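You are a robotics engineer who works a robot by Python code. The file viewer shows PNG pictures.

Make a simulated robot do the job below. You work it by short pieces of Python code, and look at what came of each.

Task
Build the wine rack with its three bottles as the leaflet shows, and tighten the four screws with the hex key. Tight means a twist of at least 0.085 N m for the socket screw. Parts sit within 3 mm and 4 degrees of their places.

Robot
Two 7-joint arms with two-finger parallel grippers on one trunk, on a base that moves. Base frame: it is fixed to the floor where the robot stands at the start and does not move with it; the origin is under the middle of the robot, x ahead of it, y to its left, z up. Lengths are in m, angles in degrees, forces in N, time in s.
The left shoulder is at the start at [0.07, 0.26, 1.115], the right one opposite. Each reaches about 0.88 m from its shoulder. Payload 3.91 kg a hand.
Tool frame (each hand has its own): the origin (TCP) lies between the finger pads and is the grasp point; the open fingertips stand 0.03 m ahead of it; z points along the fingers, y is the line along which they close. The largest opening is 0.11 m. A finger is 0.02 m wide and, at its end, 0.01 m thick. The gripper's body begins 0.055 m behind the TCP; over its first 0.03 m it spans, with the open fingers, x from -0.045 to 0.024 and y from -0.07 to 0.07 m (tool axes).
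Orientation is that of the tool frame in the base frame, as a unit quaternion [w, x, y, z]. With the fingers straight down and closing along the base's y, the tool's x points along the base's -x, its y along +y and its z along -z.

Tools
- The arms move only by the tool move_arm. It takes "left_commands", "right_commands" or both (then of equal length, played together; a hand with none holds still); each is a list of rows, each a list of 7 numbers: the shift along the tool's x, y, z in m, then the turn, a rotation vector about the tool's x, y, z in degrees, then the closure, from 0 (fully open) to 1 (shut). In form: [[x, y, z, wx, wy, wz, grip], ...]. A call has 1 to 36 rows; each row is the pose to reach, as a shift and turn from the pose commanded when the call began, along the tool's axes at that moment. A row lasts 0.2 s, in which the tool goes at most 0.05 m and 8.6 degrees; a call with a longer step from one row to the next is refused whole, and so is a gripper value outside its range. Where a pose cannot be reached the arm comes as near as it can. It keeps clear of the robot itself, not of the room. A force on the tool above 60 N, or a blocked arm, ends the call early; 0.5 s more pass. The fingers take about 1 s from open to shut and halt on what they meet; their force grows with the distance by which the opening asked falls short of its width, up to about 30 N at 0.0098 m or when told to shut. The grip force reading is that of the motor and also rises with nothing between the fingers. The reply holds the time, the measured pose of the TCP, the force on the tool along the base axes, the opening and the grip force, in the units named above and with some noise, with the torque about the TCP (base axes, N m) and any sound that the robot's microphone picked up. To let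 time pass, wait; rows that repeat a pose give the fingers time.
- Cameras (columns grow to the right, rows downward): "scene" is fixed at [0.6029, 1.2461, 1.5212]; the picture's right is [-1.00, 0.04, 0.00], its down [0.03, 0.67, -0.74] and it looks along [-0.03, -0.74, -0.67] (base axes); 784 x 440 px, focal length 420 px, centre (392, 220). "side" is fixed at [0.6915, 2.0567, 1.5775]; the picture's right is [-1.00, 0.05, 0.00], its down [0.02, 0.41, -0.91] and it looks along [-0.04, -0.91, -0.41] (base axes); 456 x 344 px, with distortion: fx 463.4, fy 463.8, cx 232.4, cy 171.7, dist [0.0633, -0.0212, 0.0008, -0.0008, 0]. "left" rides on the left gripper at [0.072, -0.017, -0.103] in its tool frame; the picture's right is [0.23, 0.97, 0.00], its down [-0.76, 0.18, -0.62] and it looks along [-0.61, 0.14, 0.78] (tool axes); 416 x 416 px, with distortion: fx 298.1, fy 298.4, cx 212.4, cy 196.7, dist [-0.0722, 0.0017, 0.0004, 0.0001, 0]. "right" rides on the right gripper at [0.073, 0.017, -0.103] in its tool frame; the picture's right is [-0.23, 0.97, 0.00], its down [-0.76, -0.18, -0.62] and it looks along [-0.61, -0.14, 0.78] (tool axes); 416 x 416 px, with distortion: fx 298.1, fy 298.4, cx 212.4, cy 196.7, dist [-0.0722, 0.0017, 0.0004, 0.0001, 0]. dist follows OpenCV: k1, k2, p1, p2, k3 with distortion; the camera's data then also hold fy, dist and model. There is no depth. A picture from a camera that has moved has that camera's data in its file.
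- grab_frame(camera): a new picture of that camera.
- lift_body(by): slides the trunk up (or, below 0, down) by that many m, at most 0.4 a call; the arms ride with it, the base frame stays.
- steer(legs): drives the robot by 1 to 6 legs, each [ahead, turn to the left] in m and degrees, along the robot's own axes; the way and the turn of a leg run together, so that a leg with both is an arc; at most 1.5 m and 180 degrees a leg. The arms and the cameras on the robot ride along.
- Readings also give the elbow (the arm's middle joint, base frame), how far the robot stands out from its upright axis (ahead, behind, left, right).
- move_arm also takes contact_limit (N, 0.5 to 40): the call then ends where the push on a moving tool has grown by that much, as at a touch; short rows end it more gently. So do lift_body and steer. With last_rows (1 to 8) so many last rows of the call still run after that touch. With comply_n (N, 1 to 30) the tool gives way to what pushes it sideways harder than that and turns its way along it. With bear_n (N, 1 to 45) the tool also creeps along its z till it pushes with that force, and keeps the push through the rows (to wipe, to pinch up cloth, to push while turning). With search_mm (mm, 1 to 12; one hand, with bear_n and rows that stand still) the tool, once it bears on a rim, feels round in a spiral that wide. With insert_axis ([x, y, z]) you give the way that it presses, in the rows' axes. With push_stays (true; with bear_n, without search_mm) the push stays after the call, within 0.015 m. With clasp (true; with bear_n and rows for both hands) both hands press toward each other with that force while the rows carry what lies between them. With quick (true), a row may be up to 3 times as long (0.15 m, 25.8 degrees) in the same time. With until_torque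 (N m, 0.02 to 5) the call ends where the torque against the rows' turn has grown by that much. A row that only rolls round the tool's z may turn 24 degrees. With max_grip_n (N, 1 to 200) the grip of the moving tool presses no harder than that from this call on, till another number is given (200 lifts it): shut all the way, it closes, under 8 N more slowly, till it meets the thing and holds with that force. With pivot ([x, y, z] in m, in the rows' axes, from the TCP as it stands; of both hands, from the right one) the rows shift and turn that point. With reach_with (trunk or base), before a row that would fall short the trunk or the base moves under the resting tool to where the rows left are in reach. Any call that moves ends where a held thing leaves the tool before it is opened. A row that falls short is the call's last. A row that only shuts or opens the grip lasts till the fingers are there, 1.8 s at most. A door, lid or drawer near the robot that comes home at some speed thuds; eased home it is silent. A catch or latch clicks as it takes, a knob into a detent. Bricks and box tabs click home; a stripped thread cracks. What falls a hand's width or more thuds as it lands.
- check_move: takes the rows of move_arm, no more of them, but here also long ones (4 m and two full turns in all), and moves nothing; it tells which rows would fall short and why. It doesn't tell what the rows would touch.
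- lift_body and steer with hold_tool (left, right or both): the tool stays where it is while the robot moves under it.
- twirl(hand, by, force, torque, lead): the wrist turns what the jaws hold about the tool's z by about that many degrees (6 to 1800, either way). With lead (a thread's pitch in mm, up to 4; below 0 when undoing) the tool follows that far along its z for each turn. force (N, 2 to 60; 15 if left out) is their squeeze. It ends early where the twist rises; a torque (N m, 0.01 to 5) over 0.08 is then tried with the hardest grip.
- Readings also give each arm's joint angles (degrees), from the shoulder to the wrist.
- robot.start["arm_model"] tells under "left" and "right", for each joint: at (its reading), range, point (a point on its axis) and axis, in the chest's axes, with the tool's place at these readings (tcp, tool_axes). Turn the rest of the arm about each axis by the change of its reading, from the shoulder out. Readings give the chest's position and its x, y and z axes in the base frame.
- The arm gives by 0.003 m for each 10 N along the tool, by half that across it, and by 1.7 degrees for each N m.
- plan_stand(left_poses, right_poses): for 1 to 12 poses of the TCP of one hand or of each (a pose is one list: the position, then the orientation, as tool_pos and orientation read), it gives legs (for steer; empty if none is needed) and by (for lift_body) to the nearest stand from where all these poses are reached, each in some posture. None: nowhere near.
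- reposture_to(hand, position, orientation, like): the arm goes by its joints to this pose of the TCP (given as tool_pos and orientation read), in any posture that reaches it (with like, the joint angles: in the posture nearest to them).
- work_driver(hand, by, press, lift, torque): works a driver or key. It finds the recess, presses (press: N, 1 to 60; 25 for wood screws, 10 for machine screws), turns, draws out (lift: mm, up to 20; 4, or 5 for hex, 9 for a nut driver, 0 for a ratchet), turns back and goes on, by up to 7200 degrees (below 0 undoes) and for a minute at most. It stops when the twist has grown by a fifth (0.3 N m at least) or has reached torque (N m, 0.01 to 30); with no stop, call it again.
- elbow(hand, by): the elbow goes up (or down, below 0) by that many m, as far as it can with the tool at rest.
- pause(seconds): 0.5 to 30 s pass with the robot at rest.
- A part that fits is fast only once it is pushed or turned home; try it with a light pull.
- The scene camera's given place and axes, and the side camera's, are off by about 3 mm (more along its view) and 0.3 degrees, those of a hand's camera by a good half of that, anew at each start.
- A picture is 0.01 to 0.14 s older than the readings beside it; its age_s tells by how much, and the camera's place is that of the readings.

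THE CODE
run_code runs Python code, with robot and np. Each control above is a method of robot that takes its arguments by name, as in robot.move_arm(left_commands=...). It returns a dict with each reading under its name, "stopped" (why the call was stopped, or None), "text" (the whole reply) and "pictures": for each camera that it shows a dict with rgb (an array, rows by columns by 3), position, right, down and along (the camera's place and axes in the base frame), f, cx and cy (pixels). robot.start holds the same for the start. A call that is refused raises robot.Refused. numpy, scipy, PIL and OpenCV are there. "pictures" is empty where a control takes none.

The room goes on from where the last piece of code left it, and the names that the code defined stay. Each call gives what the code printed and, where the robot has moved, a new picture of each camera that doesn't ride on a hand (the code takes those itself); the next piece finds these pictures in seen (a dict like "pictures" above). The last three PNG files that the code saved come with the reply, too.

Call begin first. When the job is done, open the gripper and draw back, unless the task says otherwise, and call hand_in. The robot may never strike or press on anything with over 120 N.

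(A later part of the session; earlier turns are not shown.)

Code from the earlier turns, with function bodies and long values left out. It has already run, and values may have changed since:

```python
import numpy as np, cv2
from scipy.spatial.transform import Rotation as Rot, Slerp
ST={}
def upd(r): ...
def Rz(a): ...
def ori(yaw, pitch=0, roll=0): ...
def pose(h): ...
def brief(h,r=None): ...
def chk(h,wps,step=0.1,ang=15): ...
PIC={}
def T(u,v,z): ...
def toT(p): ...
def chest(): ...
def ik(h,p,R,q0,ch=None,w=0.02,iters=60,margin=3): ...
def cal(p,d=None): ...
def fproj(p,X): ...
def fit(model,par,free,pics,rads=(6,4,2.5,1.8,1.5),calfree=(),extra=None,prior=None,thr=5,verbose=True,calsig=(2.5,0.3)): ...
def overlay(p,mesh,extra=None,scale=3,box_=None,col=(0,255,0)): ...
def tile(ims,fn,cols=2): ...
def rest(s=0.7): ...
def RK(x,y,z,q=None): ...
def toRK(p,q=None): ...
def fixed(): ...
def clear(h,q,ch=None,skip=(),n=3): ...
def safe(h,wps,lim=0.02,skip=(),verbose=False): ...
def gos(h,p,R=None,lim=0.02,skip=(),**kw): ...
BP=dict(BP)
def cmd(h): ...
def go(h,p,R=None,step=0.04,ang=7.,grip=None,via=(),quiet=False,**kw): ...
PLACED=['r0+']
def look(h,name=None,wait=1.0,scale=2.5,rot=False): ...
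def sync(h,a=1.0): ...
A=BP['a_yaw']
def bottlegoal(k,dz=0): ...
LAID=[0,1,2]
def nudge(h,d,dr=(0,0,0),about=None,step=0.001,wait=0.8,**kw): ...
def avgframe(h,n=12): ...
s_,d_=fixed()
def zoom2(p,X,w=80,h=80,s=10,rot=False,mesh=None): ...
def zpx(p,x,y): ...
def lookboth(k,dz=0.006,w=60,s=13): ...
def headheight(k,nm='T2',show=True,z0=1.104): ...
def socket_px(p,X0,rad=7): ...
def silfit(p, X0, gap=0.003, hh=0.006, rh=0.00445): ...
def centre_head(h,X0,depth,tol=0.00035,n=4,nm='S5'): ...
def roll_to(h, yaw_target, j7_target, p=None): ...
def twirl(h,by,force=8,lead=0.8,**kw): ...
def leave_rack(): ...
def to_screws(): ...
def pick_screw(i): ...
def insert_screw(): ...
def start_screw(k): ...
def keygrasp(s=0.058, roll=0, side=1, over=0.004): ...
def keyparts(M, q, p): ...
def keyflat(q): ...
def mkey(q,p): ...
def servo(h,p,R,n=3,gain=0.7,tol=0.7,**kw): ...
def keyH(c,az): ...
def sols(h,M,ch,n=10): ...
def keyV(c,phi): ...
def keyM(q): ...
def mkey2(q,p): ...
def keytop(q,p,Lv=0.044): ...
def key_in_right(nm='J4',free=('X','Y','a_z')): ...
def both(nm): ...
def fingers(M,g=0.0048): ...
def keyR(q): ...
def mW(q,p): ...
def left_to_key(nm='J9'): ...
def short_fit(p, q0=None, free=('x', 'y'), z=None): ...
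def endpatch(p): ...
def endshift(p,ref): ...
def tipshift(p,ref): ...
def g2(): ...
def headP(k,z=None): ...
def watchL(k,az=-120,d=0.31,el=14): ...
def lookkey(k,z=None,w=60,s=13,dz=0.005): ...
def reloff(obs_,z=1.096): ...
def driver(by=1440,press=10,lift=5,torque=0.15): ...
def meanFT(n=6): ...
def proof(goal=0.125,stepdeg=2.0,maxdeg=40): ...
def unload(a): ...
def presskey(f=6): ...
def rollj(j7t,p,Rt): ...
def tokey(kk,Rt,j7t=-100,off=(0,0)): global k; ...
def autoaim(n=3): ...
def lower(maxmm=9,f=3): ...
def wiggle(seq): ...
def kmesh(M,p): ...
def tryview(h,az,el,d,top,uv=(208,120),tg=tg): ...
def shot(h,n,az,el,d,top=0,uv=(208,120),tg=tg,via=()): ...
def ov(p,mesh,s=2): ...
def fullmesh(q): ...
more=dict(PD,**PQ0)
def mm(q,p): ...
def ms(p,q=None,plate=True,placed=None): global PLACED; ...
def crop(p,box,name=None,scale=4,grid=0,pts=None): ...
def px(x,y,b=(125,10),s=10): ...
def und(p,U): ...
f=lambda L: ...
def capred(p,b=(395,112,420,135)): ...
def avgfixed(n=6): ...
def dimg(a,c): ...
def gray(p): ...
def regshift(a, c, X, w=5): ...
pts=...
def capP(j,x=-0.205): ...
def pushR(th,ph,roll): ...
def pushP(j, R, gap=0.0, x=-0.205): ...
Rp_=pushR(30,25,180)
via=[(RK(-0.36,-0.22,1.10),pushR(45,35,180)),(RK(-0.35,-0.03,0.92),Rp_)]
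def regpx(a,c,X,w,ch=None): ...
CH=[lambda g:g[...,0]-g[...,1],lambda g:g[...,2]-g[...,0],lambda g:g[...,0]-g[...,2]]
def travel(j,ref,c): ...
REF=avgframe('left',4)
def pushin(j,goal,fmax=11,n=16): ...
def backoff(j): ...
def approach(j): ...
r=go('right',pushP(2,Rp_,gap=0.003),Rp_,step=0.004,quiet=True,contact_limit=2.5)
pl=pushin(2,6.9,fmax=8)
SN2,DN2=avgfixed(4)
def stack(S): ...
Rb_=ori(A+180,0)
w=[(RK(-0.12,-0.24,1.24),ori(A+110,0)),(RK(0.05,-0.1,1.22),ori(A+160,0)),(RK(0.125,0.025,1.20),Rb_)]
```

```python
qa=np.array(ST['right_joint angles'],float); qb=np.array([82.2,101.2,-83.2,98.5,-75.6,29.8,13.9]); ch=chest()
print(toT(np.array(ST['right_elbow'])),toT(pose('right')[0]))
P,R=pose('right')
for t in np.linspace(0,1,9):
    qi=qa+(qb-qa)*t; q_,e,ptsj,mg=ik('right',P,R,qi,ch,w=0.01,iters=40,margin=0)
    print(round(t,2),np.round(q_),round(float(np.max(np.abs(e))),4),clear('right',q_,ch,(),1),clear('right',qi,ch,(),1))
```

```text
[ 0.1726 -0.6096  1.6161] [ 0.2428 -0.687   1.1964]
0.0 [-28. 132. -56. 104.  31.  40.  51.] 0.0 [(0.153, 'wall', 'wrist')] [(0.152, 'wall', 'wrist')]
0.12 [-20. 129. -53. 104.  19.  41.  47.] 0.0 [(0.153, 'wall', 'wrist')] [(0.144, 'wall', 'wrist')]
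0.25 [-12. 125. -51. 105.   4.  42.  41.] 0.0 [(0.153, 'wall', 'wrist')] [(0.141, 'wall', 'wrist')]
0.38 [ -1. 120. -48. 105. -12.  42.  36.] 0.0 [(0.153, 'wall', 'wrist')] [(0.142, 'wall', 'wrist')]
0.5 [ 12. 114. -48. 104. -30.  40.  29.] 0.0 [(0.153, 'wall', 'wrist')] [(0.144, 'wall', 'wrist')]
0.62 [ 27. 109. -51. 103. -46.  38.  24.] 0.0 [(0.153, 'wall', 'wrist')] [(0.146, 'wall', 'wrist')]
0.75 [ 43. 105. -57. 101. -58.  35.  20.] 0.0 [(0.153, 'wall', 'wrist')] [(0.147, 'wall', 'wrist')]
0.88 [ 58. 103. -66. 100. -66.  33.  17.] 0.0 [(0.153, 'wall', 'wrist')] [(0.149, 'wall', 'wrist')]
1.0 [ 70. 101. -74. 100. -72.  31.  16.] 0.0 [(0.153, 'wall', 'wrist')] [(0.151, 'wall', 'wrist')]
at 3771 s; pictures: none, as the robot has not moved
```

```python
qq=Rot.from_matrix(R).as_quat(); 
r=robot.reposture_to(hand='right',position=[float(a) for a in P],orientation=[float(qq[3]),float(qq[0]),float(qq[1]),float(qq[2])],like=[float(a) for a in qb]); upd(r); rest(0.5); sync('right'); sync('left'); brief('right'); print(r['stopped'])
print(safe('right',w,0.02,()),chk('right',w+[(RK(0.115,0.025,1.109),Rb_)],0.05,10))
gos('right',*w[2],via=w[:2],quiet=True,step=0.03,ang=7); rest(0.5); brief('right')
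```

```text
right p [ 0.625  -0.3735  1.1968] z [ 0.094  0.504 -0.859] yaw 90.5 F [0.6, -0.4, -0.1] T [-0.02, 0.0, 0.02] gap 0.0001 21.8 q [69.5, 101.8, -71.7, 99.9, -73.0, 31.3, 16.2] stop None t 3775.4
None
(0.155, 'plate', 'body') right hand would fall short: row 12, 13, 14, 15, 16 (row 12: joint 1, 2 at its end (1 is at the shoulder); short by 0.021 m and 3.0 degrees; another posture of the arm reaches the last pose; with reach_with the robot looks for a place from which the rows are in reach)
NOT MOVED right hand would fall short: row 12, 13, 14 (row 12: joint 1, 2 at its end (1 is at the shoulder); short by 0.021 m and 3.0 degrees; another posture of the arm reaches the last pose; with reach_with the robot looks for a place from which the rows are in reach)
Traceback (most recent call last):
  File "code329", line 4, in <module>
    gos('right',*w[2],via=w[:2],quiet=True,step=0.03,ang=7); rest(0.5); brief('right')
    ~~~^^^^^^^^^^^^^^^^^^^^^^^^^^^^^^^^^^^^^^^^^^^^^^^^^^^^
  File "code29", line 20, in gos
    if not ok(t): print('NOT MOVED',t); raise RuntimeError('short')
                                        ^^^^^^^^^^^^^^^^^^^^^^^^^^^
RuntimeError: short
at 3775 s; pictures: scene, side
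```

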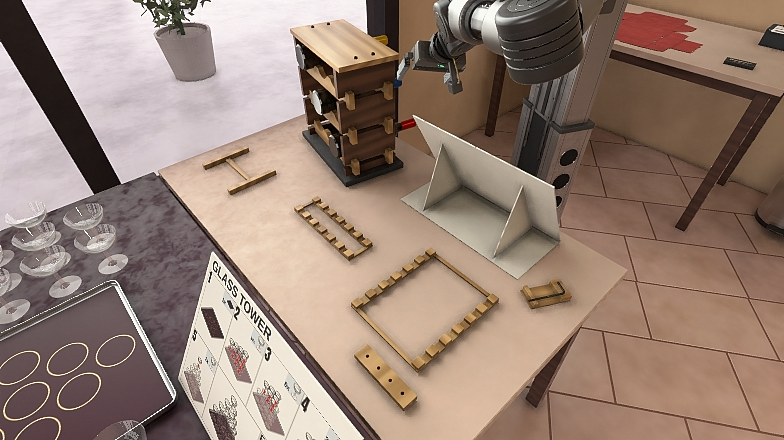

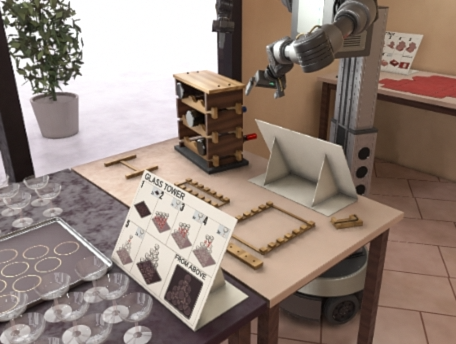

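```python
top_=(RK(-0.05,-0.1,1.27),ori(-174.7,0)); fin=[(RK(0.125,0.025,1.20),Rb_),(RK(0.115,0.025,1.109),Rb_)]
for nm,ww in(('Z2',[PIC['Z2']['tool'],top_]),('direct',[top_]),('Z3',[PIC['Z3']['tool'],top_]),('near',[(RK(-0.2,-0.15,1.24),ori(A+90,0)),top_])):
    print(nm,chk('right',ww+fin,0.06,12)[:150])
q_,e,_,mg=ik('right',*fin[1],np.array([127.5,47.9,-125.3,116.5,-73.9,18.9,-16.5]),chest(),w=0.01,iters=60,margin=0); print(np.round(q_),e,mg)
```

```text
Z2 every row is in reach
direct right hand would fall short: row 12, 13, 14, 15 (row 12: joint 1, 2 at its end (1 is at the shoulder); short by 0.048 m and 5.0 degrees; another postu
Z3 every row is in reach
near right hand would fall short: row 13, 14, 15, 16 (row 13: joint 1, 2 at its end (1 is at the shoulder); short by 0.047 m and 5.0 degrees; another postu
[  98.   19. -117.   80.  -67.   12.  -42.] 1.9938171449370854e-16 16.831502100042897
at 3775 s; pictures: scene, side
```

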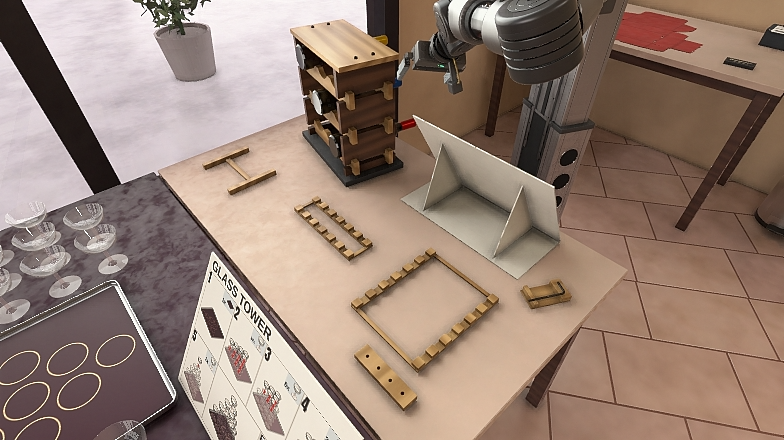

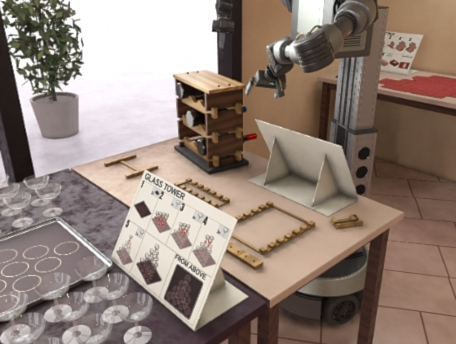

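```python
gos('right',*top_,via=[PIC['Z2']['tool']],quiet=True,step=0.035,ang=7); rest(0.5); brief('right')
gos('right',*fin[0],quiet=True,step=0.025,ang=7); rest(0.5); brief('right')
gos('right',RK(0.118,0.025,1.109),Rb_,quiet=True,step=0.01,lim=0.004,skip=('plate','rack'),contact_limit=2.5); rest(0.6); brief('right')
pr=look('right','Z10',scale=0,wait=0); pl=look('left','Z9',scale=0,wait=0)
SN2,DN2=avgfixed(3); stack(SN2)
tile([crop(pr,(70,0,370,240),scale=3),crop(SN2,(270,0,420,120),scale=6)],'a.png')
```

```text
right p [ 0.7057 -0.1091  1.269 ] z [-0.     0.002 -1.   ] yaw -174.7 F [0.0, 0.1, -0.3] T [-0.04, 0.03, 0.01] gap 0.0001 22.1 q [129.8, 47.0, -126.1, 115.7, -73.9, 21.1, -17.1] stop None t 3780.3
right p [0.7968 0.0824 1.2019] z [-0.002  0.001 -1.   ] yaw -151.3 F [0.1, 0.4, -0.1] T [-0.01, 0.01, 0.02] gap 0.0001 22.0 q [112.3, 15.8, -125.7, 81.4, -63.8, 25.5, -39.1] stop None t 3783.4
right p [0.7895 0.0793 1.1103] z [-0.002  0.001 -1.   ] yaw -151.3 F [0.7, 0.2, 0.4] T [0.01, -0.01, 0.01] gap 0.0001 21.8 q [101.9, 16.6, -125.3, 80.7, -60.0, 16.2, -38.9] stop None t 3788.9
base BL [0.1 0. ]; plate BL [3.1 0.6]; plate BR [2.3 0. ]; plate FR [3.  1.9]; rail0 +1 [0.9 0.5]; rail1 +1 [2.2 0.4]; rail2 +1 [3.2 0.6]; rail1 -1 [1.3 0.9]; rail2 -1 [2.1 1.9]
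at 3789 s; pictures: scene, side, a.png
```

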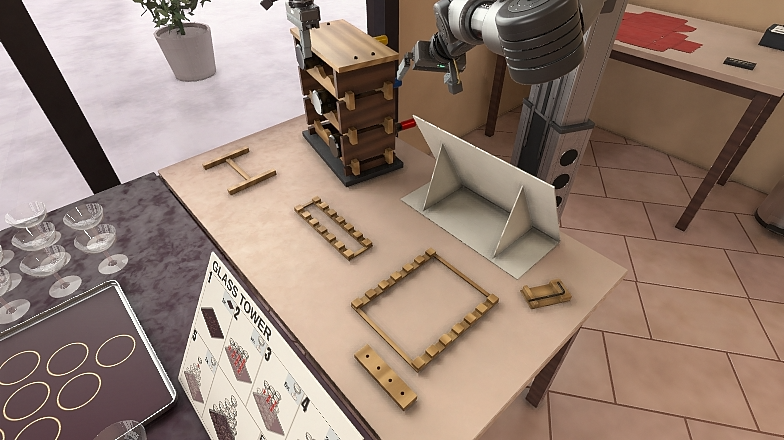

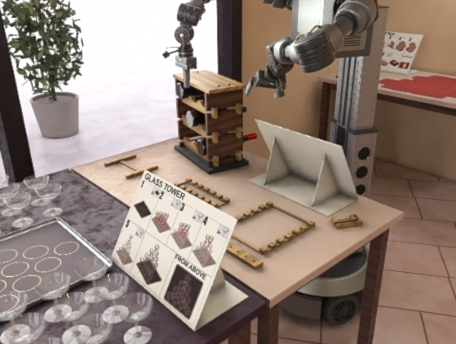

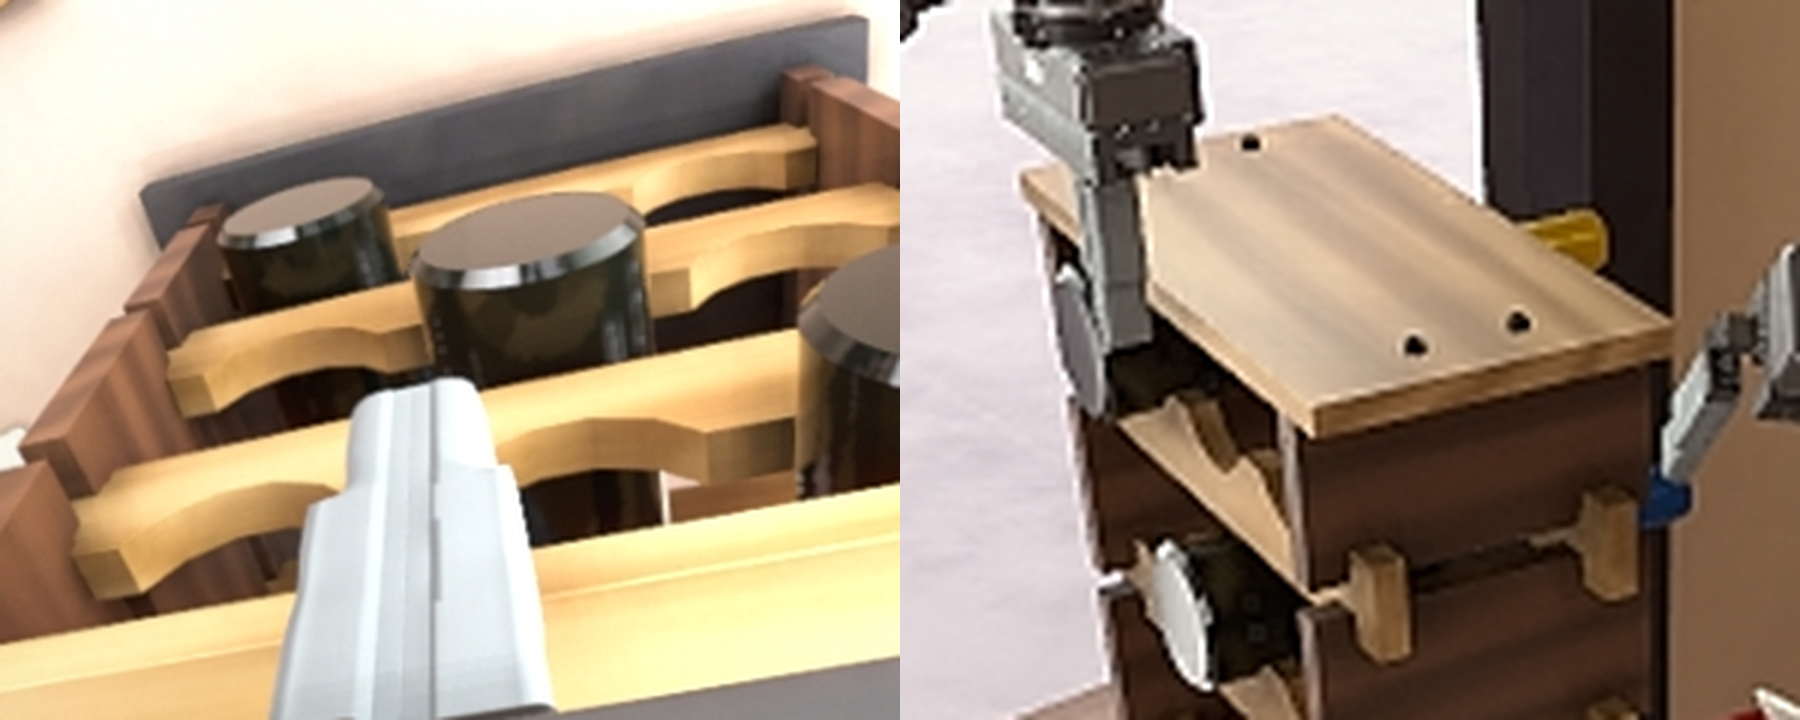

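```python
def corners(S=None):
    S=S or fixed()[0]; out=[]
    for n in('plate BL','plate FR','rail1 +1','rail0 +1'):
        s,J=regpx(s_,S,pts[n],(9,9) if 'rail' in n else (5,5)); Jy=np.array(fproj(cal(s_),np.array([pts[n]+Rz(A)[:,1]*0.001])))[0]-np.array(fproj(cal(s_),np.array([pts[n]])))[0]
        out.append(np.linalg.solve(np.array([J,Jy]).T,s).round(1))
    return out
print(corners())
nudge('right',[-0.009,0,0],step=0.002,wait=0.6,contact_limit=2)
for i in range(14):
    nudge('right',[-0.0008,0,0],wait=0.5); F=Rz(A).T@np.array(ST['right_mean force'])
    print(round(toRK(pose('right')[0])[0]*1000,1),F.round(1),end=' | ')
    if F[0]>0.9: break
print()
for i in range(10):
    rest(1.0); F=Rz(A).T@np.array(ST['right_mean force']); c_=corners(); print(round(toRK(pose('right')[0])[0]*1000,1),F.round(1),*c_)
    if (c_[0][0]+c_[1][0])/2<0.5: break
    if F[0]<3.3: nudge('right',[-0.0005,0,0],wait=0.5)
```

```text
[array([3.1, 0.6]), array([3.2, 2.1]), array([2.2, 0.4]), array([1. , 0.7])]
109.0 [0.1 0.  0.4] | 108.1 [ 0.2 -0.2  0. ] | 106.9 [0.1 0.  0. ] | 107.8 [ 0.2 -0.3 -0.3] | 106.3 [0.2 0.2 0.2] | 106.3 [-0.1  0.5  0.2] | 104.3 [-0.4  0.2  0.3] | 104.2 [-0.2 -0.6 -0.2] | 102.1 [ 0.2  0.  -0.7] | 101.7 [1.7 0.4 0.3] | 
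101.5 [2.1 0.6 0.6] [2.8 0.4] [2.8 2.1] [2.1 0.2] [0.9 0.4]
101.3 [2.6 0.6 0.8] [2.6 0.3] [2.7 2.3] [1.9 0.1] [0.8 0.4]
101.0 [ 2.9 -0.8  1. ] [1.7 0.9] [2.4 2.1] [1.7 0.1] [0.7 0.6]
100.8 [2.8 0.3 0.6] [1.1 0.6] [2.2 1.9] [1.6 0.3] [0.7 0.4]
101.1 [2.6 0.3 0.7] [1.  0.8] [1.8 1.5] [1.5 0.4] [0.7 0.6]
101.0 [1.9 0.2 1. ] [0.8 0.7] [1.5 1.6] [1.4 0.3] [0.7 0.6]
99.6 [ 3.5 -0.1  0.7] [0.4 0.8] [1.2 1.9] [1.2 0.4] [0.6 0.6]
99.5 [ 3.4 -0.2  0.7] [0.2 0.8] [1.3 1.8] [1.1 0.4] [0.5 0.4]
99.4 [ 3.1 -0.2  1. ] [0.1 0.9] [1.3 1.6] [0.9 0.6] [0.4 0.4]
98.5 [ 3.7 -0.2  0.6] [-0.6  0.7] [0.7 1.5] [0.5 0.3] [0.5 0.5]
at 3817 s; pictures: scene, side
```

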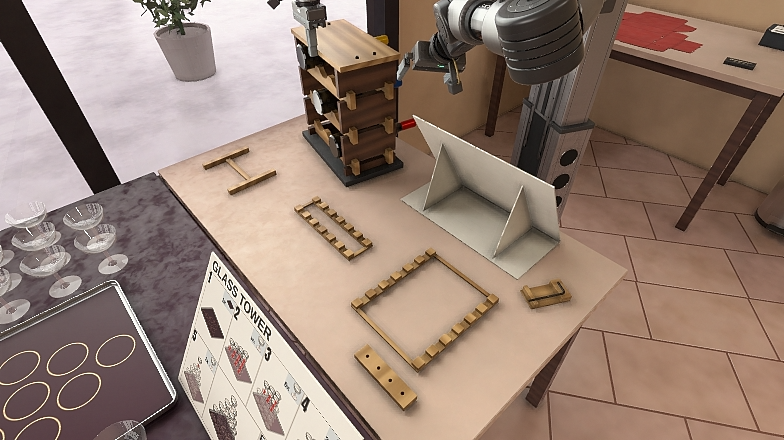

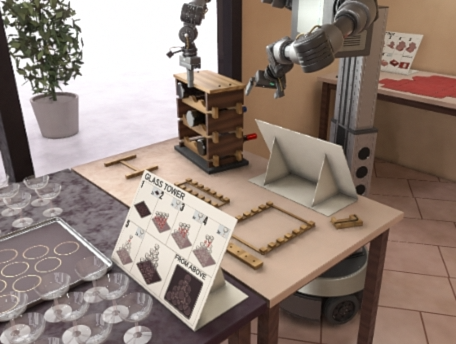

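```python
nudge('right',[0.015,0,0],step=0.002,wait=1.0); brief('right')
SN2,DN2=avgfixed(4); stack(SN2); print(corners(SN2))
pl=look('left','Z9',scale=0,wait=0.5); print([travel(jj,REF,pl) for jj in range(3)])
```

```text
right p [0.7862 0.077  1.1085] z [-0.001  0.004 -1.   ] yaw -151.3 F [1.1, 0.2, 0.6] T [0.01, 0.04, 0.02] gap 0.0001 22.0 q [101.8, 17.3, -124.7, 82.1, -60.2, 15.3, -38.4] stop None t 3820.4
base BL [0.1 0.1]; plate BL [-0.3  1. ]; plate BR [0.  0.3]; plate FR [0.  0.8]; rail0 +1 [0.5 0.4]; rail1 +1 [0.6 0.5]; rail2 +1 [0.5 1.1]; rail1 -1 [0.6 0.9]; rail2 -1 [0.3 0.5]
[array([-0.3,  1. ]), array([-0. ,  0.8]), array([0.6, 0.5]), array([0.5, 0.5])]
[(6.53, -1.06, array([-1.17,  0.16])), (6.69, -1.06, array([-1.17,  0.16])), (6.51, -1.06, array([-1.17,  0.16]))]
at 3821 s; pictures: scene, side
```

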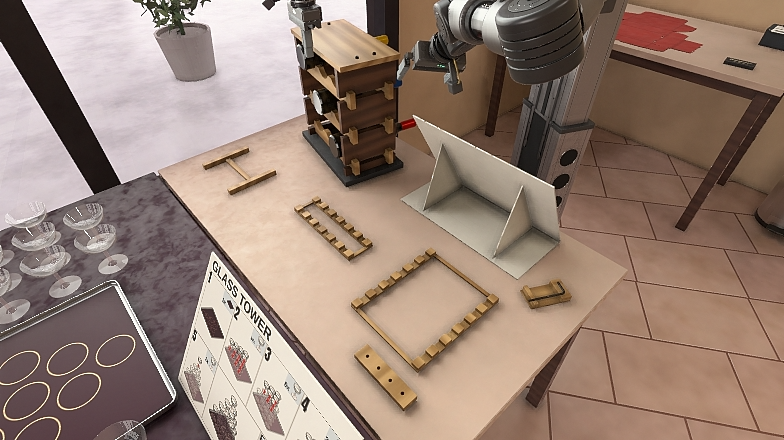

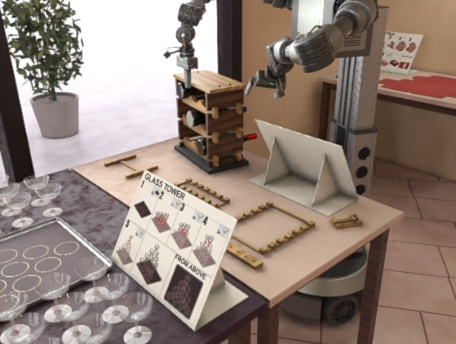

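```python
nudge('right',[0.008,0,0.1],step=0.015,wait=0.5)
gos('right',*top_,quiet=True,step=0.03,ang=7,grip=0.0)
fz2=[]
for h,n in(('right','Z2'),('right','Z3'),('right','Z4'),('right','Z5'),('left','Z8'),('left','Z1'),('left','Z6'),('left','Z7'),('left','Z0')):
    gos(h,*PIC[n]['tool'],quiet=True,lim=0.04,grip=0.0,step=0.035,ang=7); rest(0.8); fz2.append(look(h,n+'b',scale=0,wait=0.5))
gos('left',T(0.72,0.25,1.15),cmd('left')[1],quiet=True,lim=0.04); rest(0.6); brief('left'); brief('right')
SN3,DN3=avgfixed(6); stack(SN3)
for j in range(3):
    X=RK(0.095,0.088*(1-j),bottlegoal(j)[2,3]); s,J=regpx(s_,SN3,X,(5,11)); s2,J2=regpx(s_,SN3,capP(j,-0.2),(5,5),CH[j]); print(j,'scene shift since s_',(s@J/(J@J)).round(2),(s2@J2/(J2@J2)).round(2))
b=(285,15,425,195)
tile([crop(s_,b,scale=4),crop(SN3,b,scale=4),crop(dimg(SN3,s_),b,scale=4)],'a.png',3)
p=PIC['Z1b']; tile([overlay(p,ms(p),scale=5,box_=(40,0,330,240))],'b.png')
p=PIC['Z5b']; tile([overlay(p,ms(p),scale=5,box_=(60,0,360,240))],'c.png')
```

```text
left p [0.3927 0.6568 1.1525] z [ 0.058 -0.685 -0.727] yaw -95.1 F [0.5, -0.5, -0.4] T [0.04, 0.0, -0.03] gap 0.1097 0.1 q [95.0, 82.0, -107.1, 98.3, -72.2, 42.0, -5.5] stop None t 3854.4
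right p [ 0.6257 -0.3742  1.1924] z [ 0.096  0.506 -0.857] yaw 90.5 F [-1.0, -0.8, -0.5] T [-0.01, -0.06, 0.0] gap 0.1098 0.1 q [76.3, 101.1, -77.6, 98.8, -74.7, 30.6, 14.7] stop None t 3854.4
base BL [ 0.1 -0.1]; plate BL [-0.3  1. ]; plate BR [-0.   0.3]; plate FR [0.1 1.2]; rail0 +1 [0.5 0.3]; rail1 +1 [0.6 0.4]; rail2 +1 [0.4 1. ]; rail1 -1 [0.4 0.7]; rail2 -1 [0.1 0.4]
0 scene shift since s_ -2.33 -1.74
1 scene shift since s_ -0.58 -0.62
2 scene shift since s_ 1.17 1.1
at 3854 s; pictures: scene, side, a.png, b.png, c.png
```

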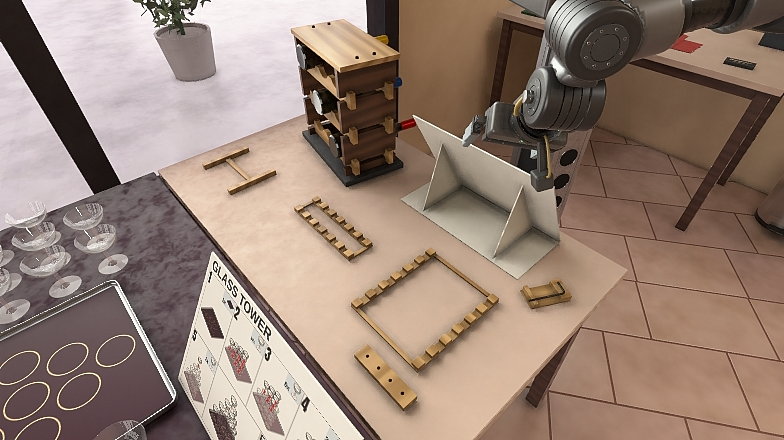

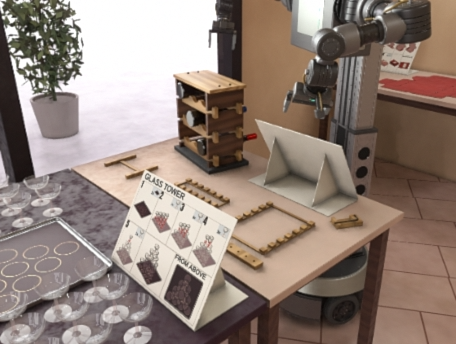

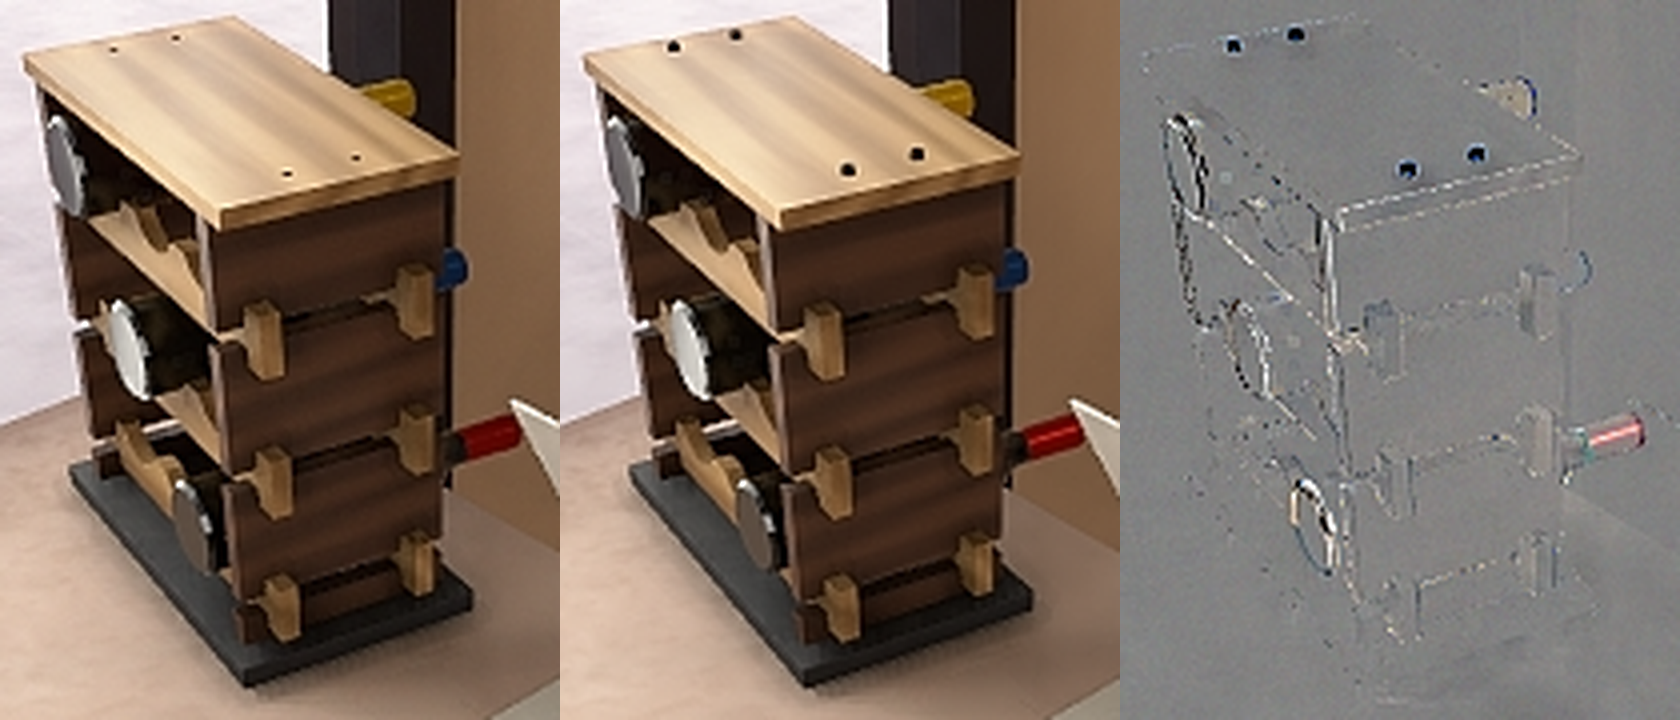

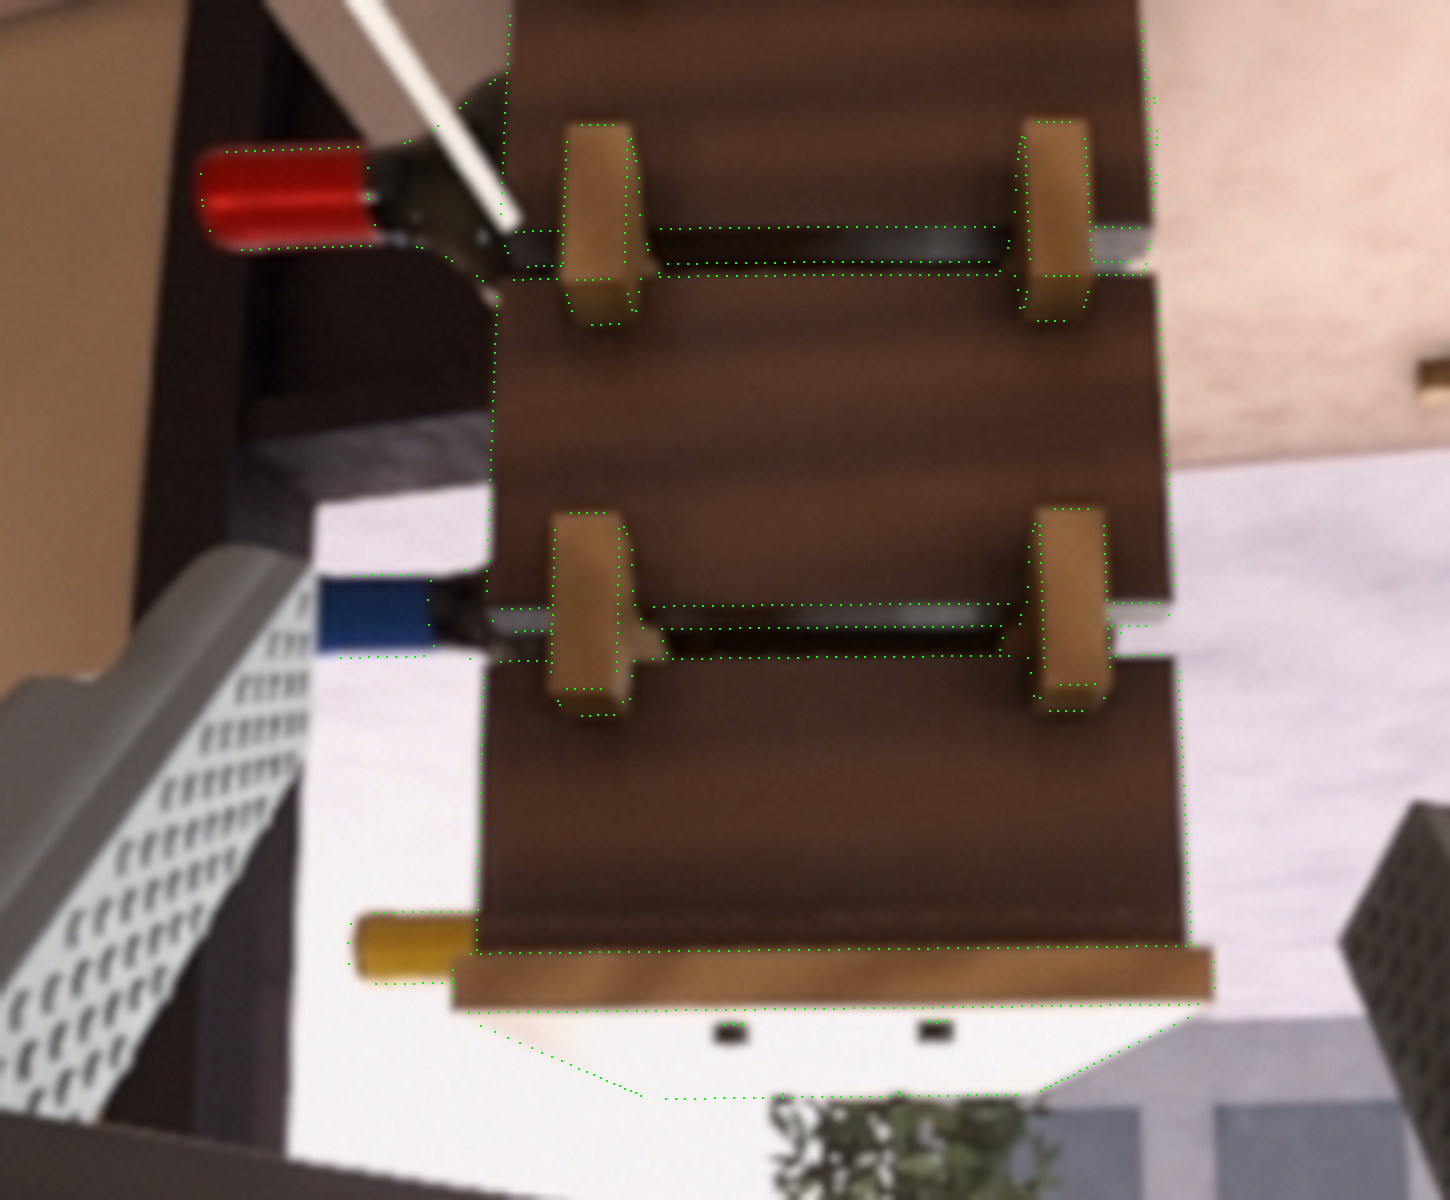

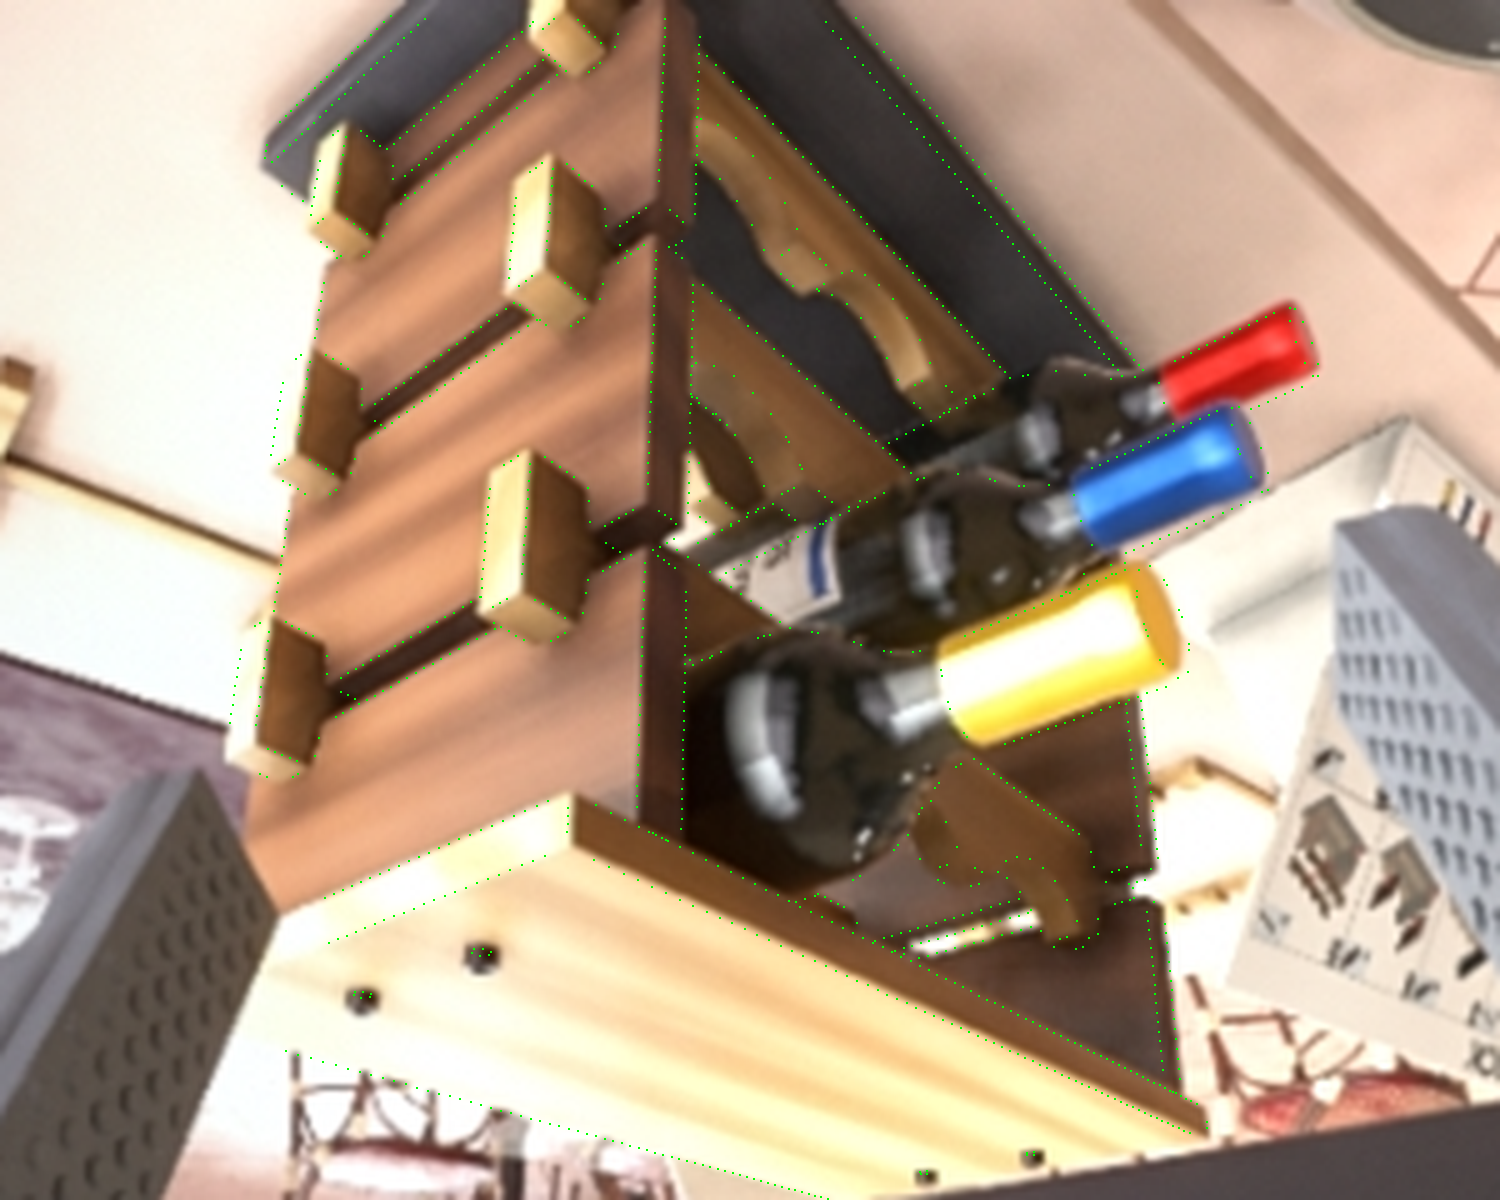

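```python
def fullfit(pics):
    for i,p in enumerate(pics): p['idx']=i
    q2=dict(BP,**more); fr=[]; prr={}
    for i in range(len(pics)):
        for kk in('cx','cy','cz','a_cx','a_cy','a_cz'): q2[kk+str(i)]=0.; fr.append(kk+str(i)); prr[kk+str(i)]=0.15 if kk[0]=='a' else 0.0015
    for j in LAID:
        for kk in('bx','by','bz'): q2[kk+str(j)]=0.; fr.append(kk+str(j))
    for n in PLACED:
        for kk in('x','y','z'): q2[kk+n]=0.; fr.append(kk+n); prr[kk+n]=0.003
    fr+=['px','py','pz','a_pz']
    q2=fit(mm,q2,fr,pics,rads=(3,1.8),extra=None,prior=prr,verbose=False)
    for n in PLACED: print(n,[round(q2[kk+n]*1000,1) for kk in('x','y','z')],end='; ')
    print()
    for j in LAID: print('bottle',j,[round(q2[kk+str(j)]*1000,2) for kk in('bx','by','bz')])
    print('plate',[round(q2[kk]*(1 if kk[0]=='a' else 1000),2) for kk in('px','py','pz','a_pz')])
    print([(Rz(A).T@np.array([q2['cx%d'%i],q2['cy%d'%i],q2['cz%d'%i]])*1000).round(1).tolist()+[round(q2['a_cz%d'%i],2)] for i in range(len(pics))])
    return q2
q3=fullfit(fz2)
```

```text
r0+ [-0.3, 0.5, -1.1]; r0- [-0.5, -0.0, -0.4]; b0- [-1.3, -0.1, 0.5]; b0+ [-0.0, 0.1, -0.4]; r1+ [0.1, 0.7, -0.4]; r1- [-0.5, 0.3, -0.2]; b1- [-1.2, -0.3, 0.5]; b1+ [-0.4, 0.3, -0.1]; r2+ [-0.3, 0.9, 0.2]; r2- [-0.6, 0.6, 0.6]; b2- [-1.7, 0.0, 0.5]; b2+ [-0.8, 0.4, 0.0]; 
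bottle 0 [-2.67, 0.33, -0.6]
bottle 1 [-0.97, -0.89, -0.6]
bottle 2 [0.2, -0.56, -0.02]
plate [-0.66, 1.29, 1096.08, -0.1]
[[1.8, -0.4, -0.6, 0.11], [0.4, -0.5, 0.6, -0.04], [1.1, 0.8, 0.5, -0.03], [1.1, -0.4, -0.7, 0.09], [0.7, 0.3, 0.6, 0.2], [0.9, -1.1, -0.4, 0.28], [1.0, -0.4, 0.9, 0.32], [-1.0, -1.4, -0.4, 0.05], [-1.5, -1.1, 0.5, 0.04]]
at 3854 s; pictures: none, as the robot has not moved
```

```python
gos('left',*PIC['Z8']['tool'],quiet=True,lim=0.04,via=[(PIC['Z6']['tool'][0],PIC['Z6']['tool'][1])]); brief('left')
gos('right',*via[0],quiet=True,grip=1.0,step=0.03,ang=6); brief('right')
gos('right',*via[1],quiet=True,step=0.025,ang=6); brief('right')
gos('right',pushP(0,Rp_,gap=0.045),Rp_,quiet=True,step=0.012,lim=0.015); rest(0.8)
REF=avgframe('left',4)
pl=approach(0)
tile([crop(pl,(60,0,260,100),scale=6)],'a.png')
```

```text
left p [0.4818 0.274  1.1127] z [ 0.234 -0.656 -0.718] yaw -80.3 F [0.3, -0.4, -0.4] T [-0.01, 0.02, 0.0] gap 0.1097 0.0 q [76.2, 42.1, -102.9, 135.7, -33.7, -21.6, 64.9] stop None t 3857.3
right p [ 0.4927 -0.3629  1.101 ] z [ 0.311  0.634 -0.708] yaw 63.9 F [-0.2, 0.6, 0.2] T [-0.01, 0.02, 0.03] gap 0.0 21.8 q [86.5, 124.2, -116.4, 113.0, -40.0, 30.4, 31.6] stop None t 3859.6
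right p [ 0.4097 -0.1931  0.9212] z [ 0.51   0.697 -0.504] yaw 53.7 F [0.3, 1.7, -0.5] T [-0.01, 0.03, 0.01] gap 0.0 21.1 q [-21.6, 69.9, -80.0, 107.2, 49.3, 14.9, 32.1] stop None t 3865.3
right p [ 0.4128 -0.0615  0.8247] z [ 0.51   0.698 -0.503] yaw 53.8 F [0.3, 0.1, -0.4] T [0.07, 0.03, 0.0] gap 0.0 21.5 q [-12.7, 48.1, -79.6, 95.6, 40.4, 5.7, 26.2] stop None t 3870.5
None
-241.9 [-0.5  0.1 -0.3] | -240.5 [ 0.2 -0.2 -0. ] | -240.6 [ 0.   0.2 -0.1] | -240.3 [-0.1  0.  -0. ] | -237.8 [ 0.2 -0.  -0.1] | -237.6 [-0.1 -0.4 -0.3] | -235.5 [ 0.2  0.  -0.2] | -234.1 [-0.1  0.3  0.3] | -234.1 [-0.2 -0.2  0.1] | -232.9 [ 0.3 -0.  -0.1] | -233.3 [-0.7 -0.3 -0. ] | -233.0 [-3.  -0.3 -2. ] |
at 3886 s; pictures: scene, side, a.png
```

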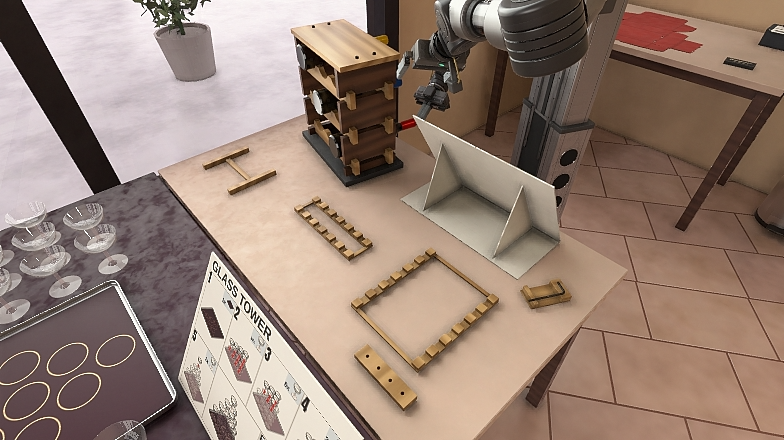

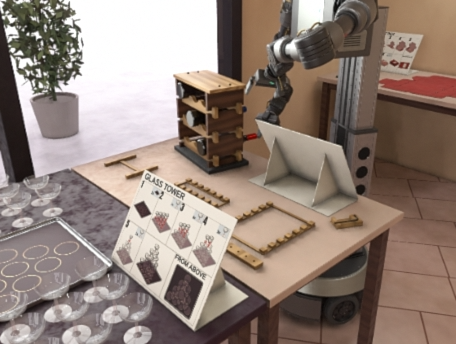

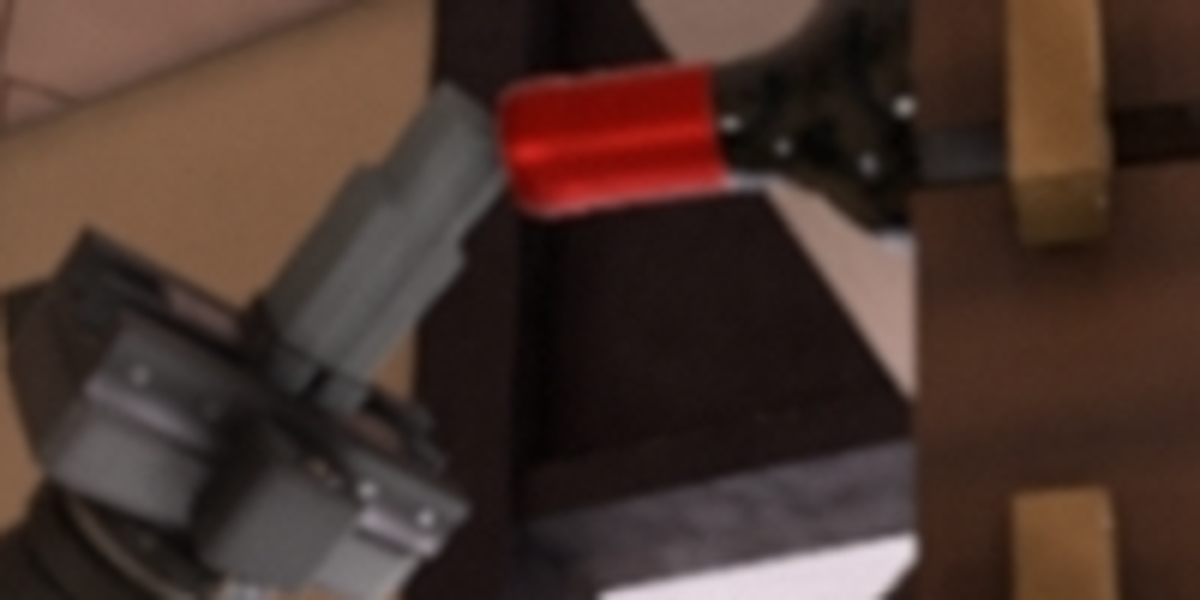

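```python
pl=pushin(0,2.1,fmax=9)
backoff(0)
gos('right',*via[1],quiet=True,step=0.02,ang=6)
gos('right',*via[0],quiet=True,step=0.025,ang=6,grip=0.0); rest(0.6); brief('right')
pl=look('left','Z8c',scale=0,wait=0.5); print([travel(jj,REF,pl) for jj in range(3)])
tile([overlay(pl,ms(pl),scale=4,box_=(40,0,380,240))],'a.png')
```

```text
0 -232.6 [-3.   0.9 -0.7] (-0.04, 0.14, array([ 0.22, -0.28]))
1 -232.4 [-3.3 -0.1 -0.1] (0.03, 0.11, array([ 0.33, -0.27]))
2 -232.3 [-4.9  0.3 -0.2] (0.05, -0.04, array([ 0.58, -0.28]))
3 -233.0 [-4.3  0.8  0.2] (0.28, 0.01, array([ 0.55, -0.28]))
4 -232.7 [-6.5  1.3  0.3] (0.55, 0.3, array([ 0.69, -0.34]))
5 -230.7 [-6.  -0.2  0.3] (1.3, 0.36, array([ 0.7 , -0.45]))
6 -229.3 [-3.7 -0.1 -2.6] (3.24, 0.03, array([ 0.54, -0.28]))
after [(3.42, 0.06, array([ 0.32, -0.04])), (-0.21, 0.06, array([ 0.32, -0.04])), (-0.38, 0.06, array([ 0.32, -0.04]))]
right p [ 0.4909 -0.3645  1.0982] z [ 0.314  0.635 -0.706] yaw 63.8 F [0.7, 0.3, -0.2] T [0.01, -0.03, 0.01] gap 0.1097 0.1 q [-23.3, 112.1, -81.2, 112.2, 49.8, 29.5, 53.2] stop None t 3904.9
[(3.35, 0.01, array([ 0.3 , -0.17])), (-0.43, 0.01, array([ 0.3 , -0.17])), (-0.47, 0.01, array([ 0.3 , -0.17]))]
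at 3905 s; pictures: scene, side, a.png
```

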